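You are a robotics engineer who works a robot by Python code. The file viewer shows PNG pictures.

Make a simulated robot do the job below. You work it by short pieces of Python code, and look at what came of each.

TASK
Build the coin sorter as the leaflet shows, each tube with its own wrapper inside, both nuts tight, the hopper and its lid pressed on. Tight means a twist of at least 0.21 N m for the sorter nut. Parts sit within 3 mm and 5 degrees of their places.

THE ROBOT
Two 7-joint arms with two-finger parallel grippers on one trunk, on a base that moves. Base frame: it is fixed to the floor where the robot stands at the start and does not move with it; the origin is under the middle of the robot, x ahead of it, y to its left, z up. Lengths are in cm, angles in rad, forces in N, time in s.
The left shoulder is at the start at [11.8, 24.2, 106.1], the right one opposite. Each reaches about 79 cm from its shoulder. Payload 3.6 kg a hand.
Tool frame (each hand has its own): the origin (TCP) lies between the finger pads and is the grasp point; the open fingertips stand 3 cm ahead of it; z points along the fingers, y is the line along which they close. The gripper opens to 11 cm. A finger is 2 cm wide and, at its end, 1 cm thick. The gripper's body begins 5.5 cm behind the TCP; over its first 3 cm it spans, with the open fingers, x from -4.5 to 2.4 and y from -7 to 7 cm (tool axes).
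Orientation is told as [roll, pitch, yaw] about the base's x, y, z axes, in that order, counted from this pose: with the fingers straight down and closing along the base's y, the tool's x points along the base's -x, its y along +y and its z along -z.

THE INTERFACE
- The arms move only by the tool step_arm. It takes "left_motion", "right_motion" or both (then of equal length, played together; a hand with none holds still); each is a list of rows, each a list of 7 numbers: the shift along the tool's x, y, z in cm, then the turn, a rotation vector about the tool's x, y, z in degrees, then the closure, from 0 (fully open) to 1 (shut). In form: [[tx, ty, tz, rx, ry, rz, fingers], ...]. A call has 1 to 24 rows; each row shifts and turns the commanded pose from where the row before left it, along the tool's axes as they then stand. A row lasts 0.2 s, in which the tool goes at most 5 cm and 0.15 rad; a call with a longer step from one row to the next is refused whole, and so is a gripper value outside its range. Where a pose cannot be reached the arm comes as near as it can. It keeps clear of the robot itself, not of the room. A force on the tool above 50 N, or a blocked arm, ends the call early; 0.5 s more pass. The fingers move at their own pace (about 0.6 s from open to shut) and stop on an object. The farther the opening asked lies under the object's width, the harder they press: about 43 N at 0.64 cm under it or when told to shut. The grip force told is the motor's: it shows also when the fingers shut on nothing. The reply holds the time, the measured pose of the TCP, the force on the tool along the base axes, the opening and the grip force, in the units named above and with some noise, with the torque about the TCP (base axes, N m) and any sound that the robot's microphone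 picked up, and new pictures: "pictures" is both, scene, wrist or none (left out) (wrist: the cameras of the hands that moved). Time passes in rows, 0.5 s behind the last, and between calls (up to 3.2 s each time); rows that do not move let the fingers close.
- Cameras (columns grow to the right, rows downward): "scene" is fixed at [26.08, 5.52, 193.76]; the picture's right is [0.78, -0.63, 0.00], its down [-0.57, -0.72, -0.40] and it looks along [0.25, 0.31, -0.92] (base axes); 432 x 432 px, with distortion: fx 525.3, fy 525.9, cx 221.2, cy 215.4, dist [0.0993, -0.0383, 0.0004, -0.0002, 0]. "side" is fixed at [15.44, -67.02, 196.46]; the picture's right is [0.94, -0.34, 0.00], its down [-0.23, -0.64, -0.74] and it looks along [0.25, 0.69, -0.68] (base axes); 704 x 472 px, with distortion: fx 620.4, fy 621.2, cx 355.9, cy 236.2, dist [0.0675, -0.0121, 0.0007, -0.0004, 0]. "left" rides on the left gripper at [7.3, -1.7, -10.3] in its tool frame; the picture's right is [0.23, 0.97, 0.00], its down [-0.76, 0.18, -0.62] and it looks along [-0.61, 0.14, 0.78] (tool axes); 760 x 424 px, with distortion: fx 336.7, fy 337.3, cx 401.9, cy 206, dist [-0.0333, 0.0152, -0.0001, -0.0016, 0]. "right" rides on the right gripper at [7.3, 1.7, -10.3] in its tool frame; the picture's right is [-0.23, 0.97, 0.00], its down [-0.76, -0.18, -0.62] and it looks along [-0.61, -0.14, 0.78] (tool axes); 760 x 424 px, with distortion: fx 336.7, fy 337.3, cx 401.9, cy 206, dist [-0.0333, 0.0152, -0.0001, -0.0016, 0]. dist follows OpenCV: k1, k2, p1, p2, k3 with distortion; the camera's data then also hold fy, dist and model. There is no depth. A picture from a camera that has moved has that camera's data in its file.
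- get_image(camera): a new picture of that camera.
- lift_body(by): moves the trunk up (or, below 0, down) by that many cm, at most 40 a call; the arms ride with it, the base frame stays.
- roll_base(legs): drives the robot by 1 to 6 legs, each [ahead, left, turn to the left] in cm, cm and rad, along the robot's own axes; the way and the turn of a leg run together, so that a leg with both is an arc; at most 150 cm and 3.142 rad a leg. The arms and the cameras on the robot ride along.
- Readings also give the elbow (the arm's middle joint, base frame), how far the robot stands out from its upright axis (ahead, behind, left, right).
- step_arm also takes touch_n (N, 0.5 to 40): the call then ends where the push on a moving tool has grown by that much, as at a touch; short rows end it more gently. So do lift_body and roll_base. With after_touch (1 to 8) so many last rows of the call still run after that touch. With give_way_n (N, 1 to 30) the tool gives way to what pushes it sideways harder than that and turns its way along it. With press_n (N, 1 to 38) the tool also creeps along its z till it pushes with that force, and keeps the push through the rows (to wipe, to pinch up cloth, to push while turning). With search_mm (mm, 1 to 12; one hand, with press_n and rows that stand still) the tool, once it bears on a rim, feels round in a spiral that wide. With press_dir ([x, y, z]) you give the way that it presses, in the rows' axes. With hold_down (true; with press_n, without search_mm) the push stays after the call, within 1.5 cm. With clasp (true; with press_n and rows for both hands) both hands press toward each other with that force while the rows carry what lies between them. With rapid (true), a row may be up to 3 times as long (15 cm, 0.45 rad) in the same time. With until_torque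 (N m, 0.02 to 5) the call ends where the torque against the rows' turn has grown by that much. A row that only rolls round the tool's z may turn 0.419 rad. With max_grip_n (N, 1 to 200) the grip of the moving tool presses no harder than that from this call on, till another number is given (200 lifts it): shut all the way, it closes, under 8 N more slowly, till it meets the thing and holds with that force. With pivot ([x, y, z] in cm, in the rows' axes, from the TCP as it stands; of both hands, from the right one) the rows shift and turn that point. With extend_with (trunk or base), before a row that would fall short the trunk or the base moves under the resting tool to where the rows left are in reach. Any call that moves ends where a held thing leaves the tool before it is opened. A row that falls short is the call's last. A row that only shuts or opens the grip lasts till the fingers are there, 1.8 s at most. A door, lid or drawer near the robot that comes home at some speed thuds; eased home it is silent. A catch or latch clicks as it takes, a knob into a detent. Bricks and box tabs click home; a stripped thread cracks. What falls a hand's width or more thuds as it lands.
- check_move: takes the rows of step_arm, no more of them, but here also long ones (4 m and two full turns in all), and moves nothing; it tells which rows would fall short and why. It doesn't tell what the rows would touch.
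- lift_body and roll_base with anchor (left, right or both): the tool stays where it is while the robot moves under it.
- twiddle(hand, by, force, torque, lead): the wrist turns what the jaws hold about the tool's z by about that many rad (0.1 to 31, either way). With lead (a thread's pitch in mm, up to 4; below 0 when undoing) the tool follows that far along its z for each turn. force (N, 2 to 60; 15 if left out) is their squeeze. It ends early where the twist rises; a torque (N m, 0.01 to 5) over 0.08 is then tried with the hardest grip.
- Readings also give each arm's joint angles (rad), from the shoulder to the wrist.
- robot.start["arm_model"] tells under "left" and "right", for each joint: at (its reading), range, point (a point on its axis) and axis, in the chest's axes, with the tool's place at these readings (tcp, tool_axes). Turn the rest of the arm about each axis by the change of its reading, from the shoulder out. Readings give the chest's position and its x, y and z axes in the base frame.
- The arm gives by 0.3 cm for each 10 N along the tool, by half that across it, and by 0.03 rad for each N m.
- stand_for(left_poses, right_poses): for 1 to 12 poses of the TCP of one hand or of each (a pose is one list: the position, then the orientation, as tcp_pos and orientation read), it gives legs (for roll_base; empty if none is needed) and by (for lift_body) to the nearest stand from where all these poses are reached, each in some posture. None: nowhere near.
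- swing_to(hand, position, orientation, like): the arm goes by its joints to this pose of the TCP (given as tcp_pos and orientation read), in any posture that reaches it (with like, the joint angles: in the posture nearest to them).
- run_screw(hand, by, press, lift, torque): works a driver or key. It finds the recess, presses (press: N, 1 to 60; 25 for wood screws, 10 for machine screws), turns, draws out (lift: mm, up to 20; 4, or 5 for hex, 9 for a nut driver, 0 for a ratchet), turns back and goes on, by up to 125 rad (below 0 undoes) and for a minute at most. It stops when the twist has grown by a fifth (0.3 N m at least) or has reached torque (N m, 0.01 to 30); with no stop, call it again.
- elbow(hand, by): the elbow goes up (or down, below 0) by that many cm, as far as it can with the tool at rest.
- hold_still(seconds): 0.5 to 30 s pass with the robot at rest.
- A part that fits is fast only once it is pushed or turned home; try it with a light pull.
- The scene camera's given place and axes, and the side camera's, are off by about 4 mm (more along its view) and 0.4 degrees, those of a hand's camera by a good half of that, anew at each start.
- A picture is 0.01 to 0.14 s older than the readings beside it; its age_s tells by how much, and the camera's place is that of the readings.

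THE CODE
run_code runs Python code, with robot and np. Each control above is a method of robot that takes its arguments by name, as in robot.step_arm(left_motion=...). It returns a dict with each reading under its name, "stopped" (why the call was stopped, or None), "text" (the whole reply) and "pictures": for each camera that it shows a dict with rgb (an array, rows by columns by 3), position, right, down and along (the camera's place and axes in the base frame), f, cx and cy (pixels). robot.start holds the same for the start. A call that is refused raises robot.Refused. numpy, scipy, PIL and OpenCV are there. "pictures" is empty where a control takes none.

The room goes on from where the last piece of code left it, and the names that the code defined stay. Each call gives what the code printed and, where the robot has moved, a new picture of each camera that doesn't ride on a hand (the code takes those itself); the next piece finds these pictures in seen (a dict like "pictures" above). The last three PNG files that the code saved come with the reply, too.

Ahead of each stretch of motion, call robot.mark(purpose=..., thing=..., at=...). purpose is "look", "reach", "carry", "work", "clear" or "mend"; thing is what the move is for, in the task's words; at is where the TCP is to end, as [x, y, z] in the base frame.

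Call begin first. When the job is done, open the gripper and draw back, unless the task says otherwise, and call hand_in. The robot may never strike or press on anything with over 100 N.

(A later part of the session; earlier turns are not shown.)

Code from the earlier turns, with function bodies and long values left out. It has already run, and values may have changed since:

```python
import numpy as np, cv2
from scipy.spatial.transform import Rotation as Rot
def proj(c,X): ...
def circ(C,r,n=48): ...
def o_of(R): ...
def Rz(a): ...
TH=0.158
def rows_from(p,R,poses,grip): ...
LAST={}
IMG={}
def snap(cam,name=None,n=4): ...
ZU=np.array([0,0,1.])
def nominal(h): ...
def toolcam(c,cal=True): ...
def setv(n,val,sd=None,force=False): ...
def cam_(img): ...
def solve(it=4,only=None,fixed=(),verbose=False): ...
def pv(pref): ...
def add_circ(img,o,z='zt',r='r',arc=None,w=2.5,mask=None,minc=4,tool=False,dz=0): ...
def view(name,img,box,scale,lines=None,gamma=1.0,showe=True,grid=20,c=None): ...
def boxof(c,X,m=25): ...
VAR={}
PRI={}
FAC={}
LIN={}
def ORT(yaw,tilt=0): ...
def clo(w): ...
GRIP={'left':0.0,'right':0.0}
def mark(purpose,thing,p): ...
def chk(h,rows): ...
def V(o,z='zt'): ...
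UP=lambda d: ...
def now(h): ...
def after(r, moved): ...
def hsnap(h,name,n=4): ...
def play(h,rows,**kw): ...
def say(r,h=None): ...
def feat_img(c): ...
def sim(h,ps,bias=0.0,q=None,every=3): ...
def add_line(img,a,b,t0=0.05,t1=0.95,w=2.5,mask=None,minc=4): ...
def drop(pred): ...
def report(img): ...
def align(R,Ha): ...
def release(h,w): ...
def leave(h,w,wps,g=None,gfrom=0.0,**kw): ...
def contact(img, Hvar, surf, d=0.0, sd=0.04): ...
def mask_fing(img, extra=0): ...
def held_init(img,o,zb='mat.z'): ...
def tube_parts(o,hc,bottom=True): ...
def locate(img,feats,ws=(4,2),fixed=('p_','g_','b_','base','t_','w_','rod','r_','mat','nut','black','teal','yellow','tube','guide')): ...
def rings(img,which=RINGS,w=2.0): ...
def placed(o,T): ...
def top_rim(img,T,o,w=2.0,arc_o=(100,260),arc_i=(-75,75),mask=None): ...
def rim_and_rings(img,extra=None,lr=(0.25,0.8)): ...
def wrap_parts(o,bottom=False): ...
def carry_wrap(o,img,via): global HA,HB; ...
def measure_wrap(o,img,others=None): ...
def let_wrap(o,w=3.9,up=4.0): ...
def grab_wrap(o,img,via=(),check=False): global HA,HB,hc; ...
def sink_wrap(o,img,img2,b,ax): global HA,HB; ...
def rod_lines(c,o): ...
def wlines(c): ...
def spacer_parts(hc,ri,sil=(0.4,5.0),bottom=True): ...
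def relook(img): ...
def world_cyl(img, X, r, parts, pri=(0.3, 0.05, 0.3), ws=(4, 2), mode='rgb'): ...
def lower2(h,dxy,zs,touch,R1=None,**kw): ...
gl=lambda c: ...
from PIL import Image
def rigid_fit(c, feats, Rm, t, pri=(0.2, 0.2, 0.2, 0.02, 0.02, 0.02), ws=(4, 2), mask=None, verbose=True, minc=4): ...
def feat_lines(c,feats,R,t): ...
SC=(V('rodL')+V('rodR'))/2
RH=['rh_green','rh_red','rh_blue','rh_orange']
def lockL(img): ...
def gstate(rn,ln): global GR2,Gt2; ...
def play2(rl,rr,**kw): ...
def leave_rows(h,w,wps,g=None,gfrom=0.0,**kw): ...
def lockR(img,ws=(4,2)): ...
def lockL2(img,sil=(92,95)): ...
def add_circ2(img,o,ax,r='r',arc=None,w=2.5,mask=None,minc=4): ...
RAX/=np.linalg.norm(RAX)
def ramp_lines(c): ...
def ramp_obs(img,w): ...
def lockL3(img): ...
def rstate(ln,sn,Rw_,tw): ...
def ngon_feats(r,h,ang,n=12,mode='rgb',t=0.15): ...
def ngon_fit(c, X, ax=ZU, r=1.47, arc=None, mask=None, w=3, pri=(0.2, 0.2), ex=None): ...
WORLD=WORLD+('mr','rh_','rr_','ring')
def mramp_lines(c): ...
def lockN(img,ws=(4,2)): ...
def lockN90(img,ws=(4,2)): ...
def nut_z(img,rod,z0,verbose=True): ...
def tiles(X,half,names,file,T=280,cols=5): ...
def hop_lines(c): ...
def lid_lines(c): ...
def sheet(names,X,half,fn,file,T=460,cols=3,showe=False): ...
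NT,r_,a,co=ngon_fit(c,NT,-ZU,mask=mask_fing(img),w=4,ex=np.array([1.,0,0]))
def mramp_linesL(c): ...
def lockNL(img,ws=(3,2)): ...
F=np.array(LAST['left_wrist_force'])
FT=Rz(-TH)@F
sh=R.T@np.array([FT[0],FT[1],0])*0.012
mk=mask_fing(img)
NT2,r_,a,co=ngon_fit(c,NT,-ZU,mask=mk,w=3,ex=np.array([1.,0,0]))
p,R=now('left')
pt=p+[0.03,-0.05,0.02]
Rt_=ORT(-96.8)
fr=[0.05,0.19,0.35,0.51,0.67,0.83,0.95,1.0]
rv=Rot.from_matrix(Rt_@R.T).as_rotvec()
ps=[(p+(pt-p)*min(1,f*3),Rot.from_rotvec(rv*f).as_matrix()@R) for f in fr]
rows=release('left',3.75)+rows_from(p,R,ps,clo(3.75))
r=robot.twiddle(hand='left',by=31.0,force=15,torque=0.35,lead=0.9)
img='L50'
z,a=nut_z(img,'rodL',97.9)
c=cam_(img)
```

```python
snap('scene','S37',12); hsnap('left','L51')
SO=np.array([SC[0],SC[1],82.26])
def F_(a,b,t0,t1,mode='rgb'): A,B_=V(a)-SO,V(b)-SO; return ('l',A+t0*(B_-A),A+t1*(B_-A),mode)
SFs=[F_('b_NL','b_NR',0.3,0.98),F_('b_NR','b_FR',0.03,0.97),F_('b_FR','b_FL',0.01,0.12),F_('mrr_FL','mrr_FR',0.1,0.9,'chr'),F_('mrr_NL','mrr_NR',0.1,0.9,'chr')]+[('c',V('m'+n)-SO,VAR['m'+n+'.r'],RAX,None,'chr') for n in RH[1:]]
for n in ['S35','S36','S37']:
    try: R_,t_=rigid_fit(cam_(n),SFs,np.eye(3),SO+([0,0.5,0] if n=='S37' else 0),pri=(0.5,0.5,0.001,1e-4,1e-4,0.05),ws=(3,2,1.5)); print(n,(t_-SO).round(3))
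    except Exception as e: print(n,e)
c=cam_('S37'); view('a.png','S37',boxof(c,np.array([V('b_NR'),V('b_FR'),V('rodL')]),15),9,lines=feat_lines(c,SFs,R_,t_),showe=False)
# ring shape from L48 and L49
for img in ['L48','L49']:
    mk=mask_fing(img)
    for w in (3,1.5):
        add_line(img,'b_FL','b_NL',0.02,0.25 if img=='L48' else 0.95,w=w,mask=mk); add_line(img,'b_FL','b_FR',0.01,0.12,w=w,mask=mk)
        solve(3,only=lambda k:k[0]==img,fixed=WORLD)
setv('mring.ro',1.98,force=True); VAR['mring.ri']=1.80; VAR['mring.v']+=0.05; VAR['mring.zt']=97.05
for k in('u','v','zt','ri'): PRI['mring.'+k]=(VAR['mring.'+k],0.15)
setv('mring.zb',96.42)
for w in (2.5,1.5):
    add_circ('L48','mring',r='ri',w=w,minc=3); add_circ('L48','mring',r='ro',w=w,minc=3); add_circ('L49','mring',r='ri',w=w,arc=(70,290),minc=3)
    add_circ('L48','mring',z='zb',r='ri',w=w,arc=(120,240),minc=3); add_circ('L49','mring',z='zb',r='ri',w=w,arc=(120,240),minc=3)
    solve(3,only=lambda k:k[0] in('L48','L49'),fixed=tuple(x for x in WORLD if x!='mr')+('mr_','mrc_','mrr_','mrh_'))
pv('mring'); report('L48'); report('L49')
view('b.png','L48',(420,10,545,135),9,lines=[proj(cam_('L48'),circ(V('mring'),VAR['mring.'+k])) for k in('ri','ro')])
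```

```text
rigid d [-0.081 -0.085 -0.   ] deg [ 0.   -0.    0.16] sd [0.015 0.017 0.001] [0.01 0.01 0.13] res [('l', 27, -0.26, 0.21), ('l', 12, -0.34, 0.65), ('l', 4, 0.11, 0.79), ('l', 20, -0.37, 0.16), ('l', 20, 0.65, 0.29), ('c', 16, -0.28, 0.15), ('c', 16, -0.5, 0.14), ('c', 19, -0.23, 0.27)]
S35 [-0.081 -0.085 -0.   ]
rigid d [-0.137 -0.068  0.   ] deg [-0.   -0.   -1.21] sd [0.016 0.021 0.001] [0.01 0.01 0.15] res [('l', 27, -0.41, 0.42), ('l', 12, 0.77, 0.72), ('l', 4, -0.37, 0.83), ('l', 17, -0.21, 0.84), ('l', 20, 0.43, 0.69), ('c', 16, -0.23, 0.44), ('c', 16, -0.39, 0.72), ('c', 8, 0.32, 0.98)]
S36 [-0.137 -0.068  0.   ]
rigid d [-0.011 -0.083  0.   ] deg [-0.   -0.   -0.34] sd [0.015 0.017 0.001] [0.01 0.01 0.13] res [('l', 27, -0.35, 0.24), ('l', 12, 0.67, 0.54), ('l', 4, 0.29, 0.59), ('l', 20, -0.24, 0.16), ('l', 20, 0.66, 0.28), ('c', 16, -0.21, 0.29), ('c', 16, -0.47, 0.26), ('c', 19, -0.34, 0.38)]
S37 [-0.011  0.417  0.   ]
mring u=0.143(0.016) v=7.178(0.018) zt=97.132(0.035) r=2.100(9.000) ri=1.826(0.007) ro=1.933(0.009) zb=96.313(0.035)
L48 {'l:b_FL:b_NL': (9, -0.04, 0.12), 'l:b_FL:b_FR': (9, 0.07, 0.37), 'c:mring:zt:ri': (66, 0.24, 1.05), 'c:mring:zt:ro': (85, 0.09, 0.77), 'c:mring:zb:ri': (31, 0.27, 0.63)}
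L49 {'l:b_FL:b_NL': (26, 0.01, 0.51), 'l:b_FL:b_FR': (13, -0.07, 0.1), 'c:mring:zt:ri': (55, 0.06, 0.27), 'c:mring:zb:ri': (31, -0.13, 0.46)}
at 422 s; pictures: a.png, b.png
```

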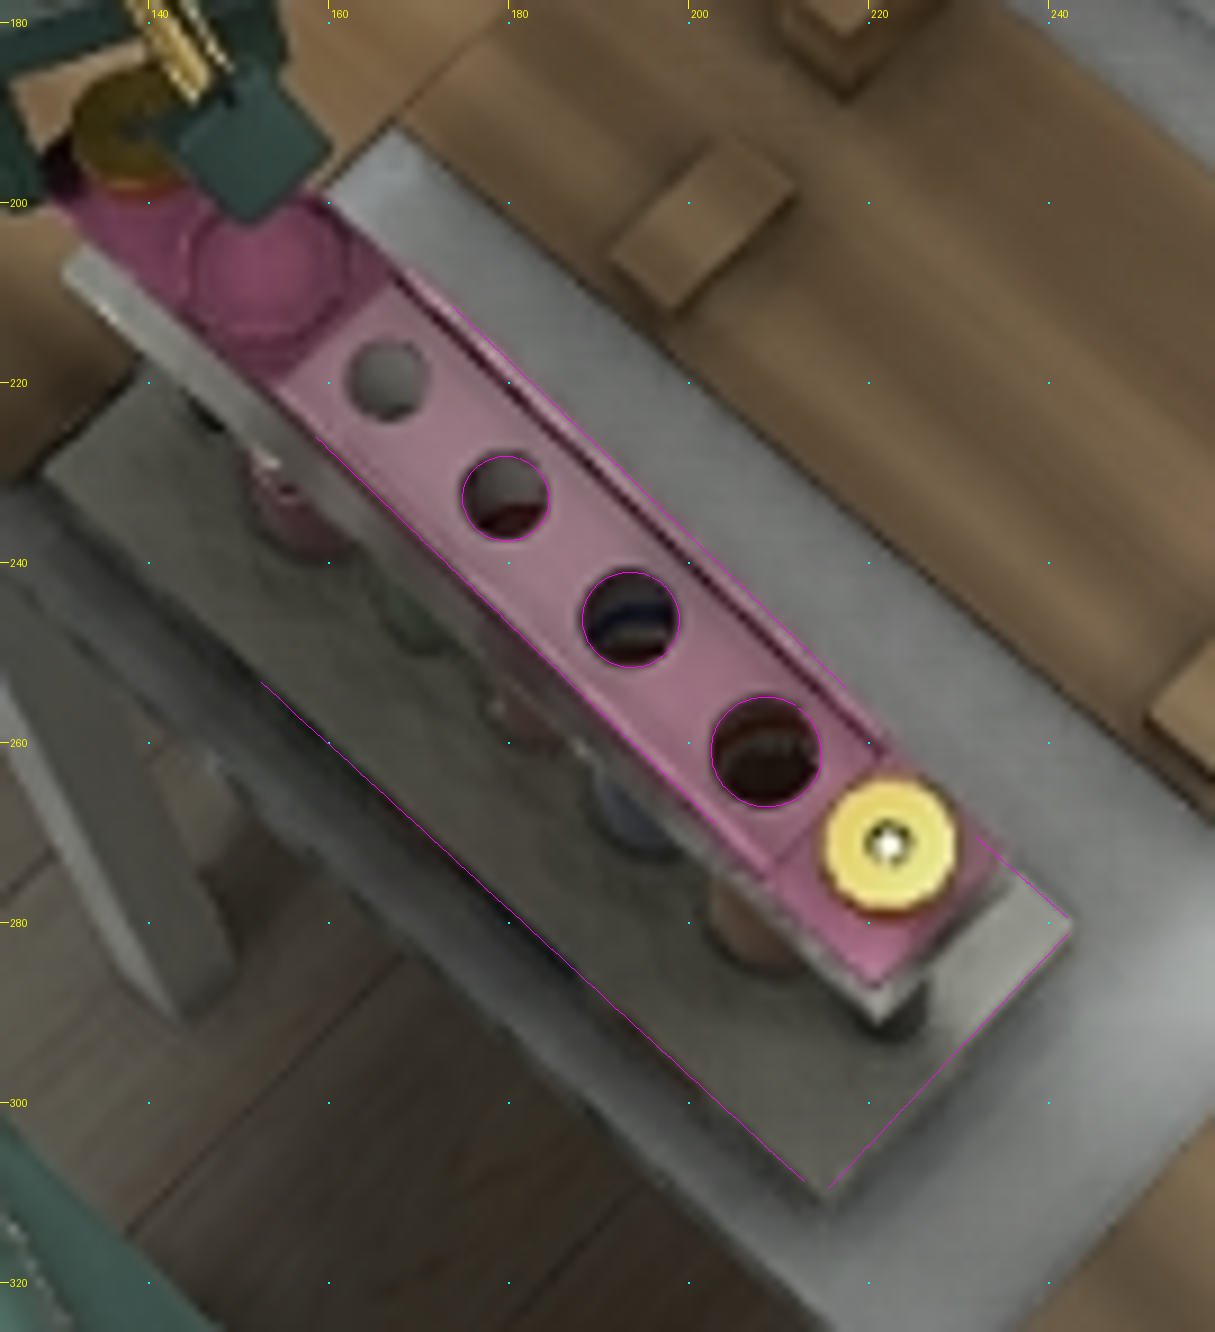

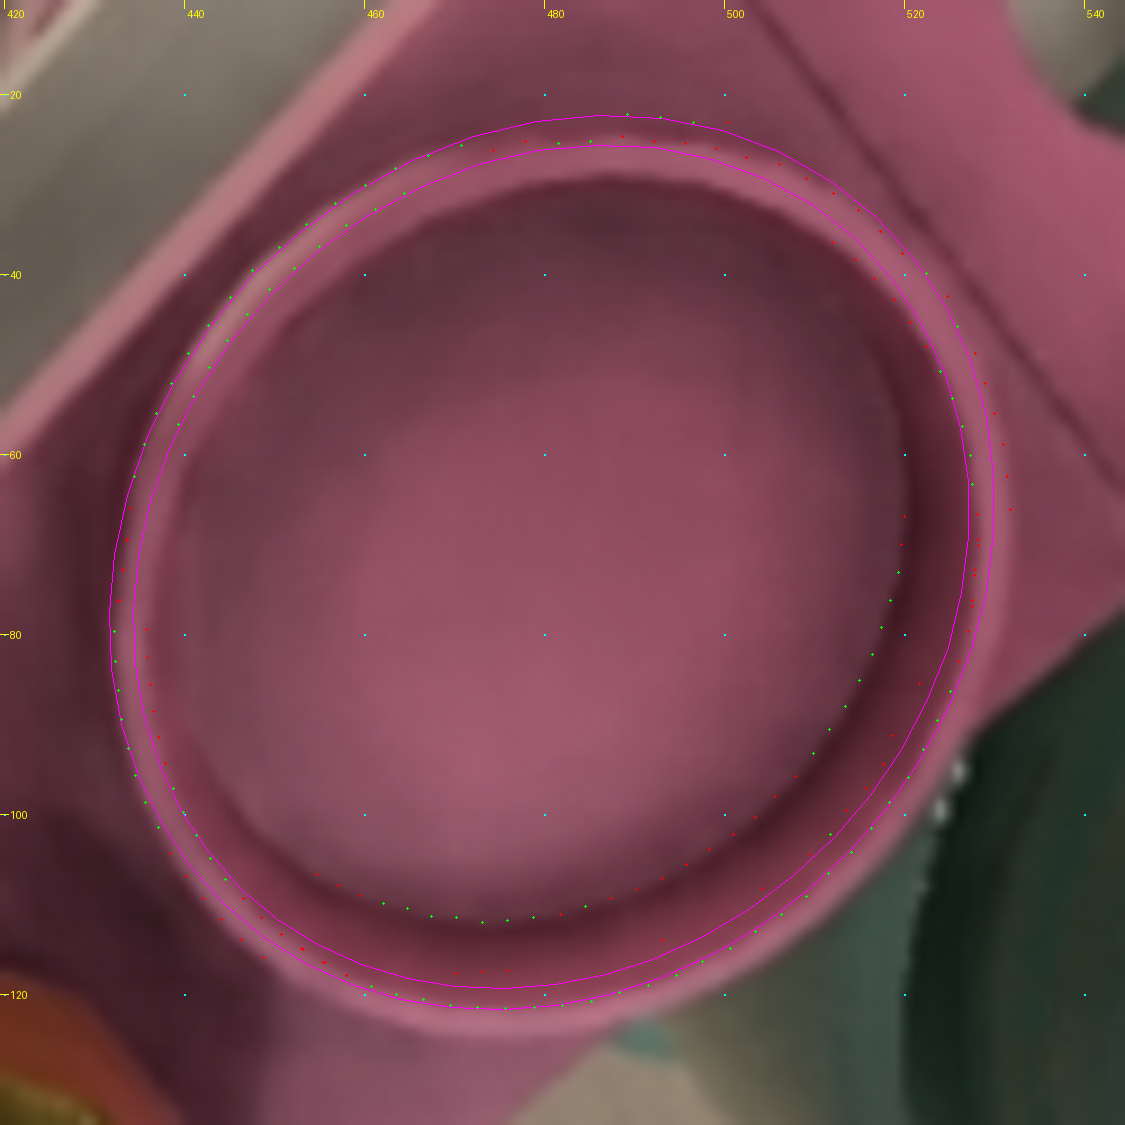

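```python
SN=sorted({k[:-2] for k in VAR if k.endswith('.u') and k.startswith(('b_','p_','pc_','mr','rodL','rodR'))}); print(SN)
def move_sorter(dxy,ddeg,about):
    Q=Rz(np.radians(ddeg))[:2,:2]
    for n in SN:
        x=Q@(np.array([VAR[n+'.u'],VAR[n+'.v']])-about[:2])+about[:2]+dxy; VAR[n+'.u'],VAR[n+'.v']=x
        for k in 'uv': PRI.pop(f'{n}.{k}',None)
VAR0=dict(VAR); FAC0=dict(FAC); drop(lambda k:not('hop' in k[1] or 'lid' in k[1])); LIN0=dict(LIN); LIN.clear()
move_sorter(np.array([0.07,0.50]),-0.5,SO); print(V('rodL'),V('rodR'),V('mring'))
z,a=nut_z('L51','rodL',98.0); c=cam_('L51')
view('a.png','L51',(280,0,540,250),4.5,lines=mramp_linesL(c)+feat_lines(c,ngon_feats(1.5,0,np.radians(a)),np.eye(3),V('rodL',z)),showe=False)
ims=[]
for n,(x,y),g in [('R46',(400,160),1.5),('R47',(401,157),1.5),('L51',(407,156),0.5)]:
    a_=np.clip(IMG[n]['rgb']/255,0,1)**g*255; ims.append(np.array(Image.fromarray(np.uint8(a_[y-15:y+15,x-15:x+15])).resize((450,450),Image.BICUBIC)))
Image.fromarray(np.hstack(ims)).save('b.png')
```

```text
['b_FL', 'b_FR', 'b_NL', 'b_NR', 'mr_L', 'mr_R', 'mrc_FL', 'mrc_FR', 'mrc_NL', 'mrc_NR', 'mrh_blue', 'mrh_green', 'mrh_orange', 'mrh_red', 'mring', 'mrr_FL', 'mrr_FR', 'mrr_NL', 'mrr_NR', 'p_L', 'p_R', 'p_blue', 'p_green', 'p_orange', 'p_pink', 'p_red', 'pc_FL', 'pc_FR', 'pc_NL', 'pc_NR', 'rodL', 'rodL_bot', 'rodL_top', 'rodR', 'rodR_bot', 'rodR_top']
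[ 0.3746931  11.81288118 97.74018156] [  0.19725236 -11.1804818   94.76204485] [ 0.2773521   7.67835192 97.13232283]
L51 nut top 97.972 side [ 0.039 -0.009] r 1.452 corner 25.2 cost 0.44
at 422 s; pictures: a.png, b.png
```

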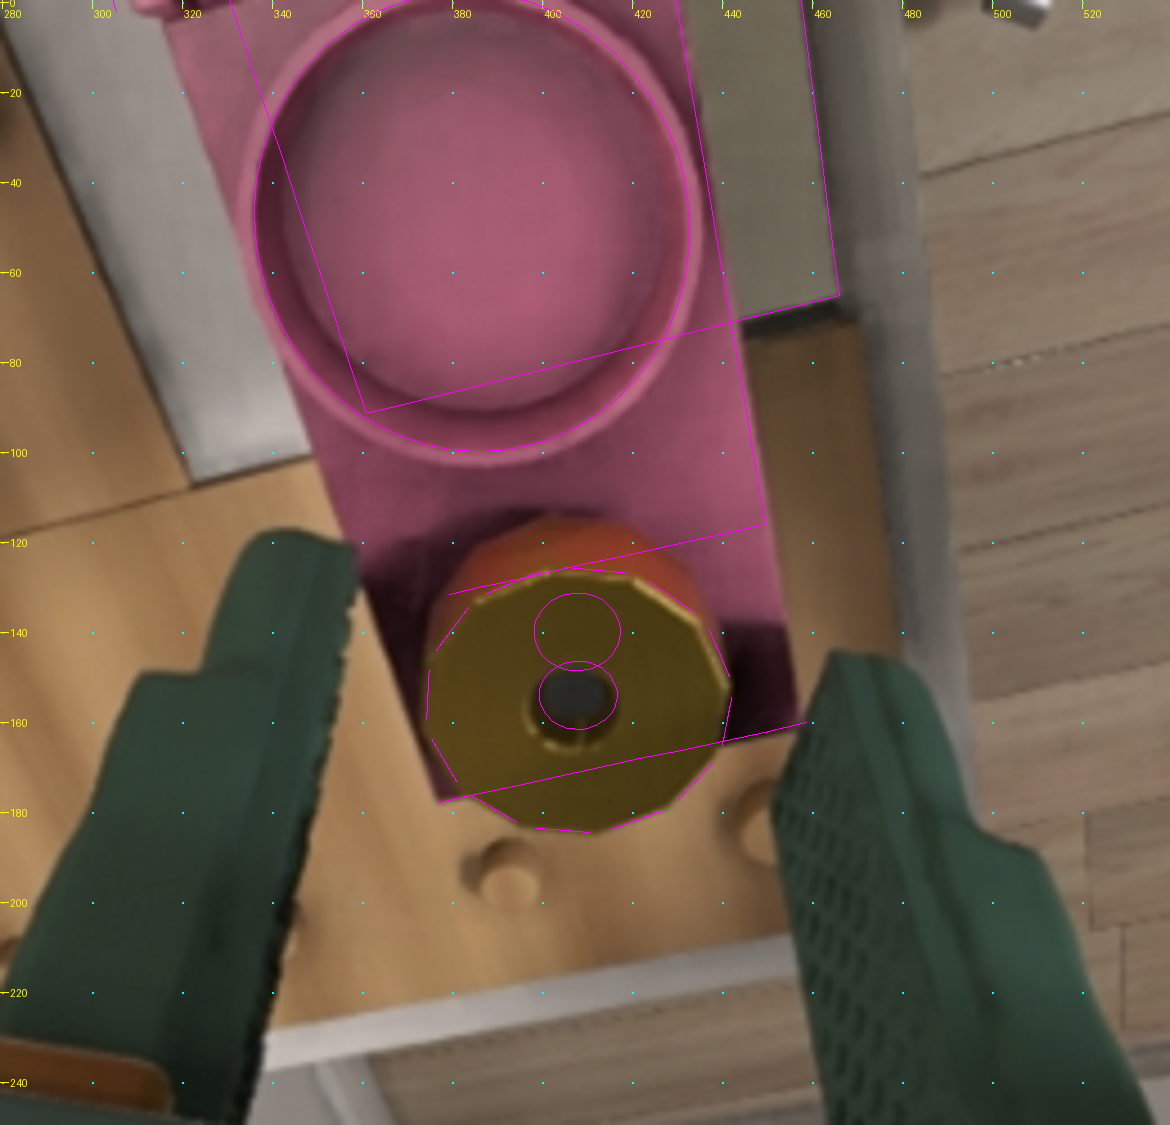

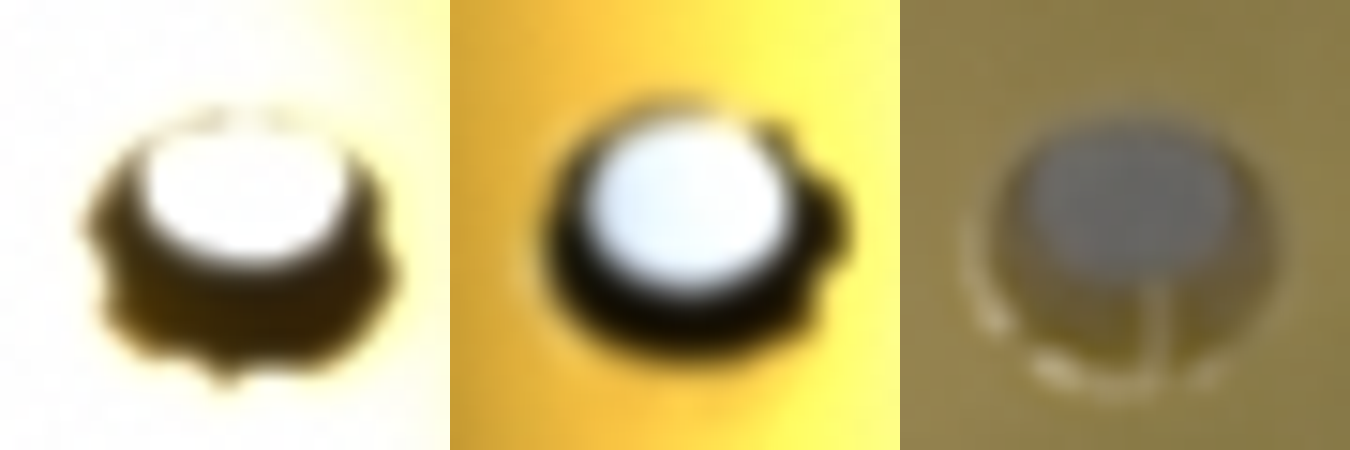

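```python
def back_to(h,pt,dyaw,w=3.75,first_open=True):
    p,R=now(h); n=int(np.ceil(abs(dyaw)/22.0))+1; x=np.r_[0.35,0.9,np.ones(n-4),0.9,0.35]; 
    while abs(dyaw)*x.max()/x.sum()>23: x=np.insert(x,2,1)
    fr=np.cumsum(x)/x.sum(); yaw0=np.degrees(o_of(R)[2]); Rl=ORT(yaw0); tl=Rot.from_matrix(Rl@R.T).as_rotvec()
    ps=[(p+(pt-p)*min(1,f*2.5),Rz(np.radians(dyaw*f))@Rot.from_rotvec(tl*f).as_matrix()@R) for f in fr]
    rows=(release(h,w) if first_open else [])+rows_from(p,R,ps,clo(w)); assert chk(h,rows)
    return play(h,rows)
def stroke(h,deg,rate,grip,tq,dz=0.0):
    n=int(np.ceil(deg/rate)); x=np.r_[0.4,np.ones(n-1),0.6]; x=x/x.sum()
    rows=[[0,0,0,0,0,0,1.0]]+[[0,0,float(dz*f),0,0,float(deg*f),1.0] for f in x]+[[0,0,0,0,0,0,1.0]]*2
    assert chk(h,rows)
    return play(h,rows,until_torque=tq,max_grip_n=grip)
pt=np.array([0.40,11.80,100.42]); mark('work','left brass nut',pt)
r=back_to('left',pt,-19.8+297.5,first_open=False)
hsnap('left','L52'); z,a=nut_z('L52','rodL',97.97); c=toolcam(IMG['L52']); p,R=now('left')
NT2,r_,a,co=ngon_fit(c,R.T@(V('rodL',97.97)-p),-ZU,mask=mask_fing('L52'),w=3,ex=np.array([1.,0,0])); print(NT2,r_,a,co)
```

```text
left t 425.7 T [  0.44  11.79 100.44] rpy [ -0.05  -0.   -19.44] F [-0.2, 0.1, -0.6] M [-0.01, -0.02, 0.0] w 3.74 g 0.0 elb [ -5.  40. 125.] q [2.66, 0.62, -1.91, 2.26, 2.66, -1.58, 1.58] inn [ 0.04 -0.01  0.02]
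L52 nut top 98.242 side [-0.001 -0.016] r 1.421 corner 25.0 cost 0.34
[-0.0977937   0.02983081  2.46940202] 1.4509434357453865 13.100222079650505 0.4687159440657956
at 426 s; pictures: scene, side
```

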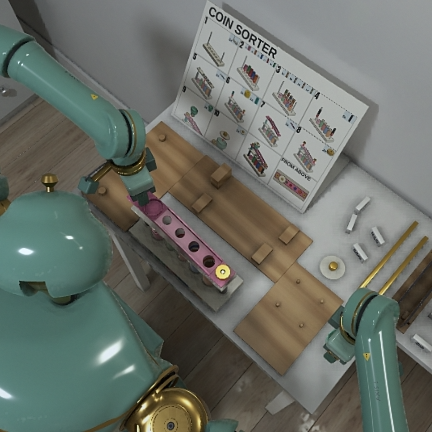

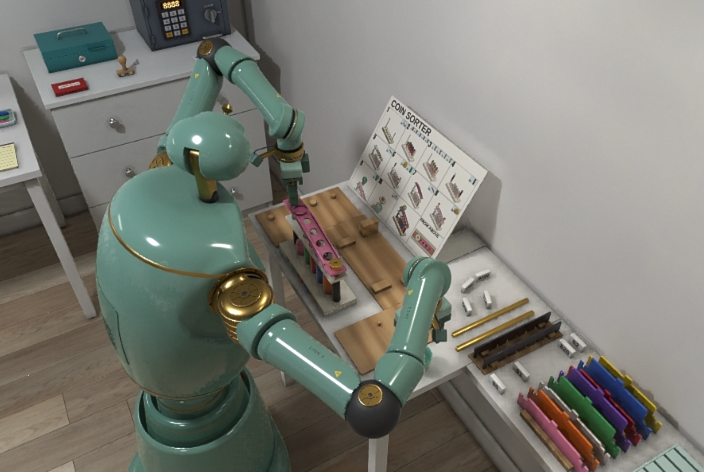

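```python
mark('work','left brass nut',pt-UP(0.05))
r=stroke('left',150,14,9,0.3,dz=0.04)
hsnap('left','L53'); z,a=nut_z('L53','rodL',97.97); c=toolcam(IMG['L53']); p,R=now('left')
NT2,r_,a,co=ngon_fit(c,R.T@(V('rodL',97.92)-p),-ZU,mask=mask_fing('L53'),w=3,ex=np.array([1.,0,0])); print(NT2,r_,a,co)
```

```text
+ left_mean force [-1.35, -1.15, 0.45]
   + right_mean force [-0.31, -0.15, -0.2]
left t 429.4 T [  0.48  11.73 100.46] rpy [   0.32   -0.24 -170.02] F [-2.5, -1.1, -0.3] M [0.07, 0.07, -0.03] w 2.75 g 8.1 elb [  1.  40. 113.] q [2.08, 0.64, -1.29, 2.26, 2.76, -2.2, -0.5] inn [ 0.06 -0.07  0.07]
L53 nut top 97.951 side [ 0.053 -0.113] r 1.405 corner 2.4 cost 0.24
[-0.07067681  0.01727591  2.53983413] 1.4069957312033425 22.3811161308967 0.3150957344995893
at 429 s; pictures: scene, side
```

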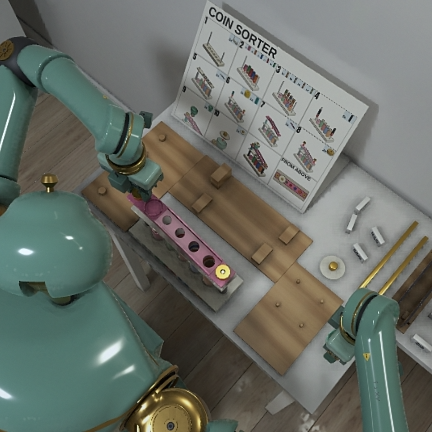

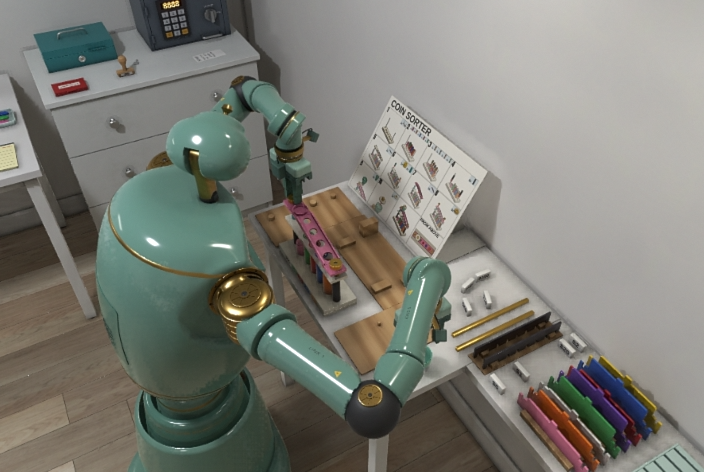

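```python
p,R=now('left'); pt=p+[-0.02,-0.01,-0.02]
r=back_to('left',pt,150)
r=stroke('left',150,14,9,0.3,dz=0.04)
hsnap('left','L54'); z,a=nut_z('L54','rodL',97.9); print(r['text'][-200:])
```

```text
left t 432.1 T [  0.42  11.76 100.42] rpy [  0.25   0.22 -19.61] F [-0.2, -0.4, 0.2] M [0.03, 0.03, 0.01] w 3.75 g 0.1 elb [ -6.  40. 125.] q [2.66, 0.62, -1.92, 2.26, 2.66, -1.58, 1.57] inn [-0.05  0.04 -0.02]
   + left_mean force [1.6, -1.72, 1.26]
   + right_mean force [0.28, -0.24, 0.1]
left t 437.3 T [  0.39  11.73 100.43] rpy [ 5.0000e-02  4.0000e-02 -1.6959e+02] F [2.0, -1.5, 1.0] M [0.0, -0.04, 0.14] w 2.85 g 11.1 elb [  1.  40. 113.] q [2.07, 0.64, -1.29, 2.26, 2.75, -2.2, -0.49] inn [-0.04 -0.04  0.05]
L54 nut top 98.11 side [ 0.027 -0.057] r 1.397 corner 26.2 cost 0.28
 y, heading: [6.87, 34.26, 0.157]
stands out: [49.9, 31.0, 47.3, 60.6]
chest position: [16.95, 35.86, 106.58]
chest axes: [[0.9498, 0.1472, -0.276], [-0.153, 0.9882, 0.0004], [0.2728, 0.0419, 0.9612]]
at 437 s; pictures: scene, side
```

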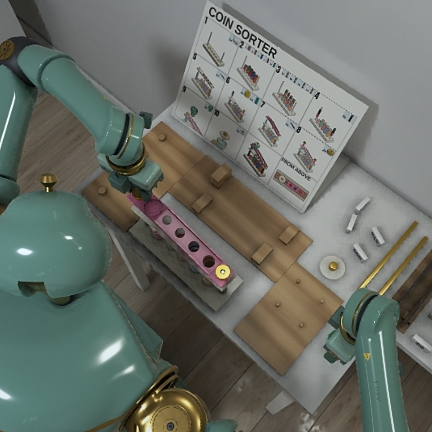

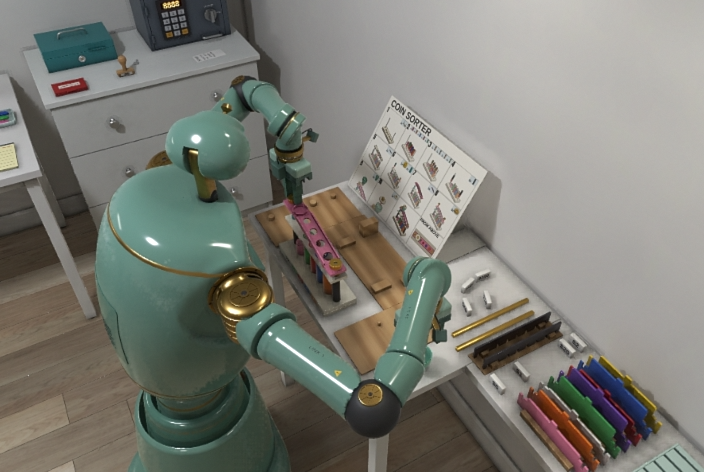

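```python
rows=[[0,0,0,0,0,0,1.0]]*2+[[0,0,0,0,0,3.0,1.0]]*9+[[0,0,0,0,0,0,1.0]]*2
r=play('left',rows,until_torque=0.27,max_grip_n=35)
hsnap('left','L55'); z,a=nut_z('L55','rodL',97.9); print(r['text'][-200:])
print([robot.get_image(camera='left').get('left_moment') for i in range(4)])
snap('scene','S38',10); R_,t_=rigid_fit(cam_('S38'),SFs,Rz(np.radians(-0.34)),SO+[0,0.42,0],pri=(0.5,0.5,0.001,1e-4,1e-4,0.05),ws=(3,2,1.5)); print((t_-SO).round(3))
```

```text
+ stopped in row 5 (left hand) the torque grew by the amount asked; the commanded pose is now the measured one
   STOPPED stopped in row 5 (left hand): the torque grew by the amount asked; the commanded pose is now the measured one
left t 438.9 T [  0.38  11.77 100.49] rpy [-4.0000e-02  4.0000e-02 -1.7555e+02] F [2.2, 1.1, -0.5] M [0.05, -0.04, 0.09] w 2.79 g 31.9 elb [  1.  40. 112.] q [2.05, 0.63, -1.27, 2.26, 2.76, -2.23, -0.57] inn [-0.04 -0.04  0.05]
L55 nut top 98.14 side [ 0.01  -0.029] r 1.395 corner 19.4 cost 0.14
chest axes: [[0.9498, 0.1471, -0.2762], [-0.153, 0.9882, 0.0001], [0.273, 0.0422, 0.9611]]
stopped in row 5 (left hand): the torque grew by the amount asked; the commanded pose is now the measured one
[None, None, None, None]
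rigid d [-0.007  0.012  0.   ] deg [-0.   -0.   -0.15] sd [0.015 0.017 0.001] [0.01 0.01 0.14] res [('l', 27, -0.35, 0.17), ('l', 12, 0.65, 0.53), ('l', 4, 0.11, 0.95), ('l', 20, -0.24, 0.12), ('l', 20, 0.74, 0.31), ('c', 16, -0.18, 0.25), ('c', 16, -0.5, 0.26), ('c', 19, -0.41, 0.33)]
[-0.006  0.433  0.   ]
at 439 s; pictures: scene, side
```

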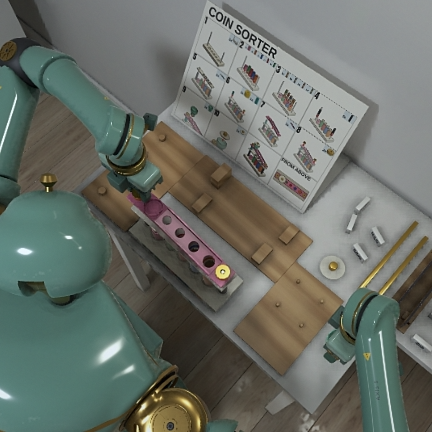

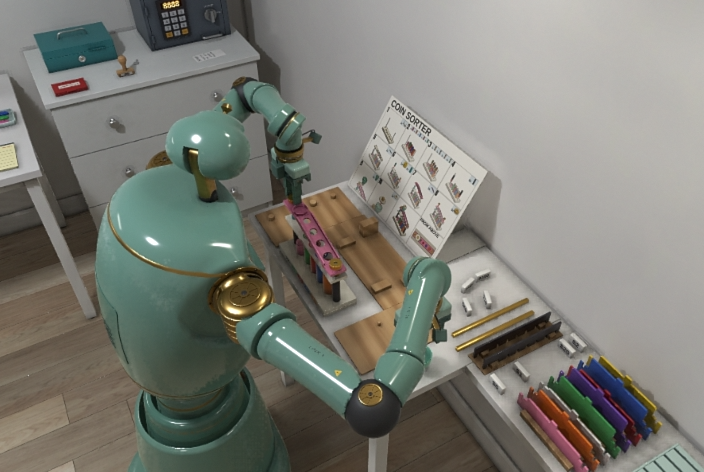

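```python
r=play('left',[[0,0,0,0,0,1.0,1.0]]*2+[[0,0,0,0,0,0,1.0]]*2)
print(r['text'][-160:])
```

```text
+ left_mean force [0.91, -2.08, -0.25]
   + right_mean force [-0.03, 0.13, -0.16]
left t 439.7 T [  0.38  11.77 100.46] rpy [ 2.000e-02 -1.000e-02 -1.768e+02] F [1.0, -1.2, 0.3] M [0.13, 0.01, 0.34] w 2.79 g 32.7 elb [  1.  40. 112.] q [2.05, 0.63, -1.27, 2.26, 2.76, -2.23, -0.58] inn [-0.   -0.   -0.06]
 out: [49.9, 31.0, 47.2, 60.6]
chest position: [16.95, 35.86, 106.58]
chest axes: [[0.9498, 0.1472, -0.276], [-0.153, 0.9882, 0.0004], [0.2728, 0.0419, 0.9612]]
at 440 s; pictures: scene, side
```

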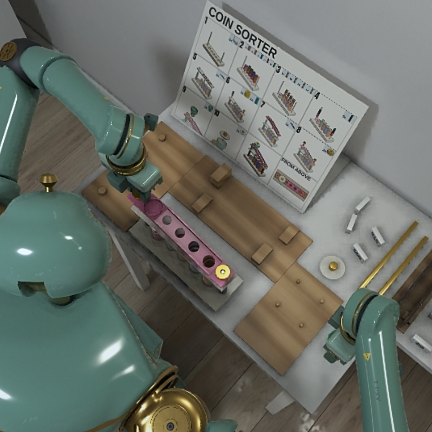

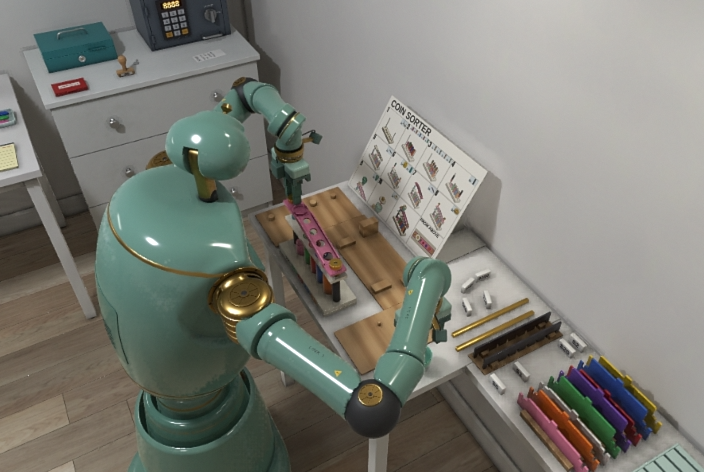

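```python
p,R=now('left')
for pk,Rk in [(np.array([9,24,104.]),ORT(-118,35)),(np.array([11,22,104.]),ORT(-128,35)),(np.array([12,22,105.]),ORT(-130,33))]:
    rows,ps=leave_rows('left',4.5,[(p+UP(2.2),R),(pk,Rk)])
    print(pk,len(rows),chk('left',rows)); q=sim('left',ps,every=30)
    t,M=nominal('left'); c=dict(IMG['L55']); c['position']=pk+Rk@t; c['right'],c['down'],c['along']=M@Rk.T
    print('  cam',c['position'].round(1),proj(c,np.array([V('mring'),V('mring',102),V('mring',103.6)])).round(0).tolist())
```

```text
CHECK left hand would fall short: row 7, 8, 9, 10, 11, 12 (row 7: joint 5 at its end (1 is at the shoulder); short by 0.9 cm and 0.07 rad; another posture of the arm reaches the last pose; with extend_with the robot looks for a place from which the rows are in reach)
[  9.  24. 104.] 13 False
0 [  0.4  11.8 101.5] [ 2.08  0.63 -1.26  2.24  2.8  -2.24 -0.59] 0.0 elb [  1.  40. 113.] wr [  0.  12. 120.]
11 [  9.  24. 104.] [ 2.    1.21 -1.37  1.86  2.86 -1.93 -0.6 ] 3.29 elb [-11.  52. 109.] wr [ 12.  37. 118.]
  cam [ 13.1  35.3 108.3] [[375.0, 184.0], [367.0, 234.0], [364.0, 251.0]]
CHECK left hand would fall short: row 6, 7, 8, 9, 10, 11, 12 (row 6: joint 5 at its end (1 is at the shoulder); short by 0.8 cm and 0.052 rad; another posture of the arm reaches the last pose; with extend_with the robot looks for a place from which the rows are in reach)
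[ 11.  22. 104.] 12 False
0 [  0.4  11.8 101.5] [ 2.08  0.63 -1.26  2.24  2.8  -2.24 -0.59] 0.0 elb [  1.  40. 113.] wr [  0.  12. 120.]
10 [ 11.  22. 104.] [ 1.84  1.09 -1.15  1.76  2.86 -2.12 -0.59] 4.68 elb [ -8.  50. 107.] wr [ 14.  36. 119.]
  cam [ 17.   32.4 108.3] [[380.0, 183.0], [372.0, 233.0], [369.0, 251.0]]
CHECK left hand would fall short: row 6, 7, 8, 9, 10, 11, 12 (row 6: joint 5 at its end (1 is at the shoulder); short by 0.7 cm and 0.052 rad; another posture of the arm reaches the last pose; with extend_with the robot looks for a place from which the rows are in reach)
[ 12.  22. 105.] 12 False
0 [  0.4  11.8 101.4] [ 2.08  0.63 -1.26  2.24  2.8  -2.24 -0.59] 0.0 elb [  1.  40. 113.] wr [  0.  12. 120.]
10 [ 12.  22. 105.] [ 1.93  1.07 -1.23  1.72  2.86 -2.14 -0.63] 5.15 elb [ -8.  50. 108.] wr [ 15.  36. 120.]
  cam [ 18.2  32.1 109.7] [[378.0, 182.0], [370.0, 231.0], [367.0, 248.0]]
at 440 s; pictures: scene, side
```

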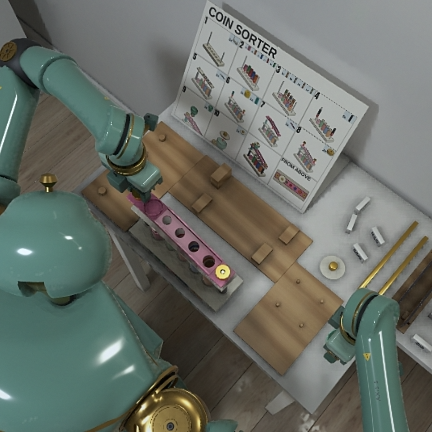

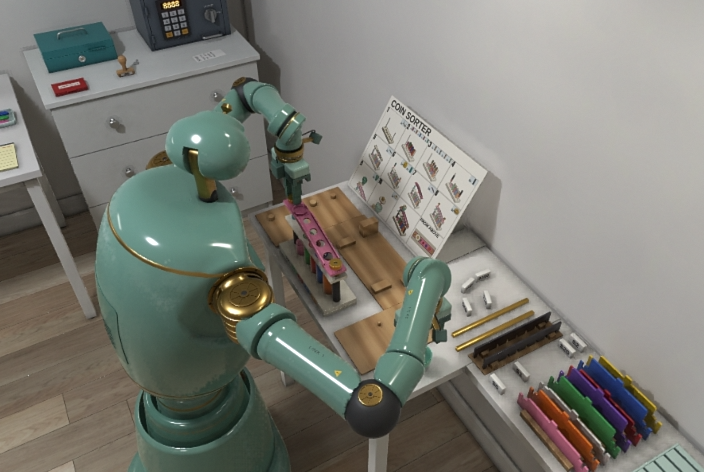

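```python
p,R=now('left')
for pk,Rk in [(np.array([0.5,22,103.]),ORT(-90,28)),(np.array([-2,22,103.]),ORT(-80,30)),(np.array([-4,21,103.]),ORT(-70,32)),(np.array([0.5,23,103.3]),ORT(-90,22))]:
    rows,ps=leave_rows('left',4.5,[(p+UP(2.2),R),((p+pk)/2+UP(1.2),ORT(-125,8)),(pk,Rk)])
    print(pk,len(rows),chk('left',rows))
    t,M=nominal('left'); c=dict(IMG['L55']); c['position']=pk+Rk@t; c['right'],c['down'],c['along']=M@Rk.T
    print('  cam',c['position'].round(1),proj(c,np.array([V('mring'),V('mring',102),V('mring',103.6)])).round(0).tolist())
```

```text
[  0.5  22.  103. ] 17 True
  cam [ -1.2  33.3 108.7] [[372.0, 201.0], [363.0, 257.0], [360.0, 278.0]]
[ -2.  22. 103.] 18 True
  cam [ -5.7  33.  108.3] [[373.0, 195.0], [364.0, 252.0], [360.0, 272.0]]
CHECK left hand would fall short: row 18 (row 18: joint 4 at its end (1 is at the shoulder); short by 0.6 cm and 0.122 rad; the last pose is in reach with the trunk moved by -5.0 cm; with extend_with the robot looks for a place from which the rows are in reach)
[ -4.  21. 103.] 19 False
  cam [ -9.6  31.4 107.9] [[371.0, 186.0], [362.0, 243.0], [358.0, 264.0]]
[  0.5  23.  103.3] 16 True
  cam [ -1.2  33.6 110.1] [[368.0, 222.0], [359.0, 277.0], [356.0, 297.0]]
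at 440 s; pictures: scene, side
```

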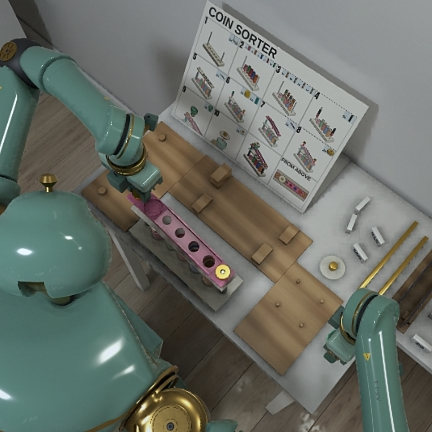

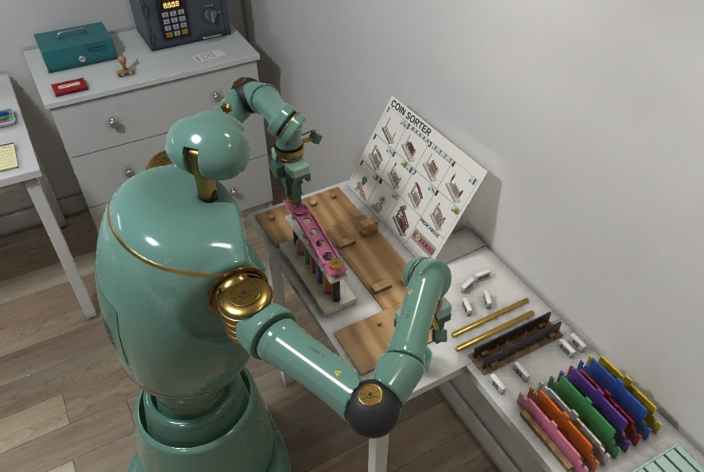

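```python
p,R=now('left'); done=False
for pk,Rk in [(np.array([0.5,23,104.]),ORT(-88,34)),(np.array([0.0,23,103.5]),ORT(-85,32)),(np.array([-2,22,103.]),ORT(-80,30))]:
    rows,ps=leave_rows('left',4.6,[(p+UP(2.2),R),((p+pk)/2+UP(1.2),ORT(-125,8)),(pk,Rk)],g=clo(7.0),gfrom=0.4)
    if chk('left',rows): break
print(pk)
mark('clear','left brass nut',pk)
r=play('left',rows)
hsnap('left','L56'); snap('scene','S39',10); snap('side','D39',10)
view('a.png','L56',(280,20,500,280),4.5,lines=mramp_linesL(cam_('L56')),showe=False)
```

```text
[  0.5  23.  104. ]
left t 443.7 T [  0.58  22.98 103.95] rpy [  0.19 -33.77 -88.64] F [0.5, -0.3, -0.3] M [0.01, -0.02, 0.02] w 7.0 g 0.1 elb [-17.  54. 109.] q [2.13, 1.4, -1.34, 2.29, 2.79, -1.7, -0.04] inn [ 0.09 -0.03 -0.07]
at 444 s; pictures: scene, side, a.png
```

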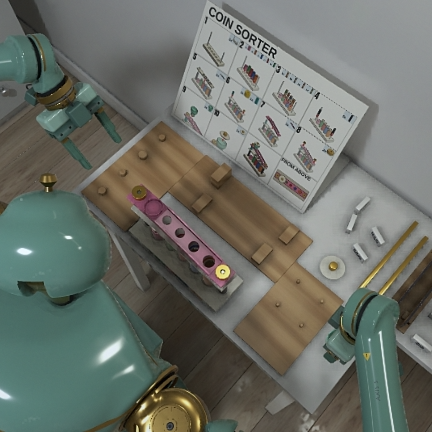

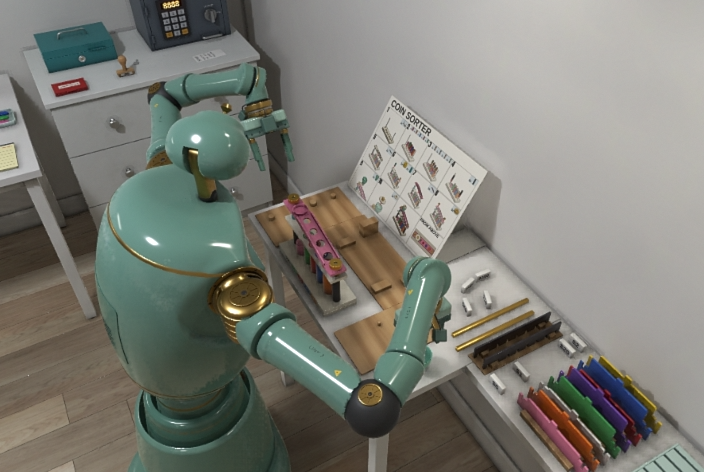

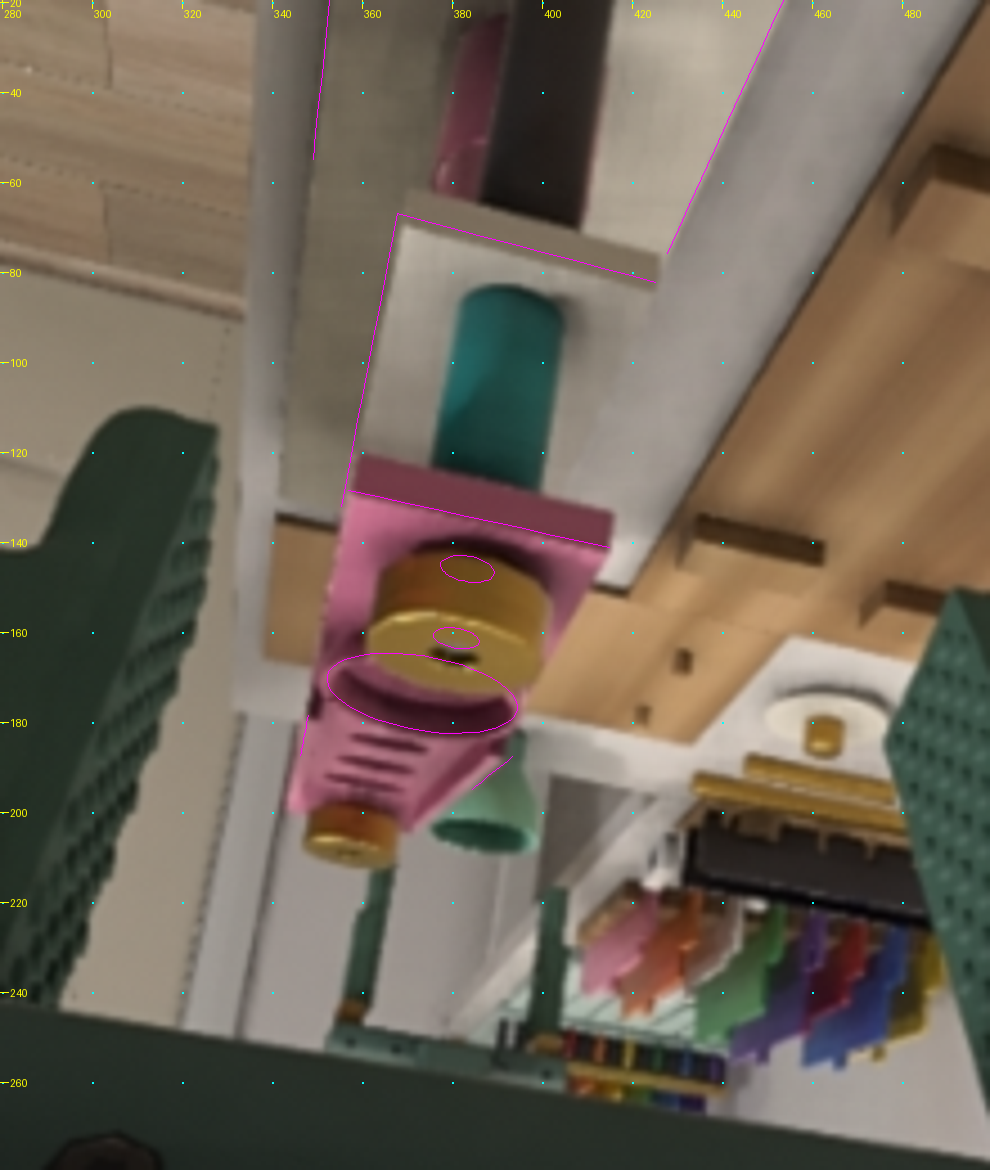

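```python
img='L56'
R_,t_=rigid_fit(cam_('S39'),SFs,Rz(np.radians(-0.34)),SO+[0,0.42,0],pri=(0.5,0.5,0.001,1e-4,1e-4,0.05),ws=(3,2,1.5)); print((t_-SO).round(3))
for w in (3,1.5):
    add_line(img,'b_FL','b_FR',0.05,0.5,w=w); add_line(img,'pc_NL','pc_FL',w=w); add_line(img,'mrc_NL','mrc_FL',w=w); add_line(img,'pc_NL','pc_NR',0.02,0.2,w=w)
    add_circ(img,'mring',r='ri',w=w,arc=(100,260),minc=3)
    solve(3,only=lambda k:k[0]==img and 'lid' not in k[1],fixed=WORLD)
report(img); pv(img); c=cam_(img)
z,a=nut_z(img,'rodL',97.95)
view('a.png',img,(345,115,425,220),11,lines=mramp_linesL(c)+feat_lines(c,ngon_feats(1.5,0,np.radians(a))+ngon_feats(1.5,-1.03,np.radians(a)),np.eye(3),V('rodL',z))+[proj(c,circ(V('rodR',94.9),1.47))],showe=False)
ims=[]
for n,(x,y),g in [('R47',(401,157),1.5),('L53',(407,158),0.7),('L55',(407,158),0.7)]:
    a_=np.clip(IMG[n]['rgb']/255,0,1)**g*255; ims.append(np.array(Image.fromarray(np.uint8(a_[y-15:y+15,x-15:x+15])).resize((450,450),Image.BICUBIC)))
Image.fromarray(np.hstack(ims)).save('b.png')
```

```text
rigid d [-0.009  0.012  0.   ] deg [-0.   -0.   -0.02] sd [0.016 0.017 0.001] [0.01 0.01 0.14] res [('l', 27, -0.31, 0.22), ('l', 12, 0.61, 0.51), ('l', 4, 0.29, 0.6), ('l', 20, -0.23, 0.16), ('l', 20, 0.71, 0.32), ('c', 16, -0.15, 0.22), ('c', 16, -0.47, 0.22), ('c', 19, -0.38, 0.37)]
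[-0.009  0.432  0.   ]
L56 {'l:b_FL:b_FR': (26, 0.2, 0.41), 'l:pc_NL:pc_FL': (17, 0.55, 0.57), 'l:mrc_NL:mrc_FL': (17, -0.54, 0.59), 'l:pc_NL:pc_NR': (11, -0.42, 0.45), 'c:mring:zt:ri': (29, 0.12, 0.44)}
L56 n0=-0.048(0.027) n1=-0.029(0.026) n2=-0.199(0.037) n3=0.001(0.001) n4=0.000(0.001) n5=0.000(0.001)
L56 nut top 97.996 side [-0.038 -0.003] r 1.509 corner 23.1 cost 0.9
at 444 s; pictures: a.png, b.png
```

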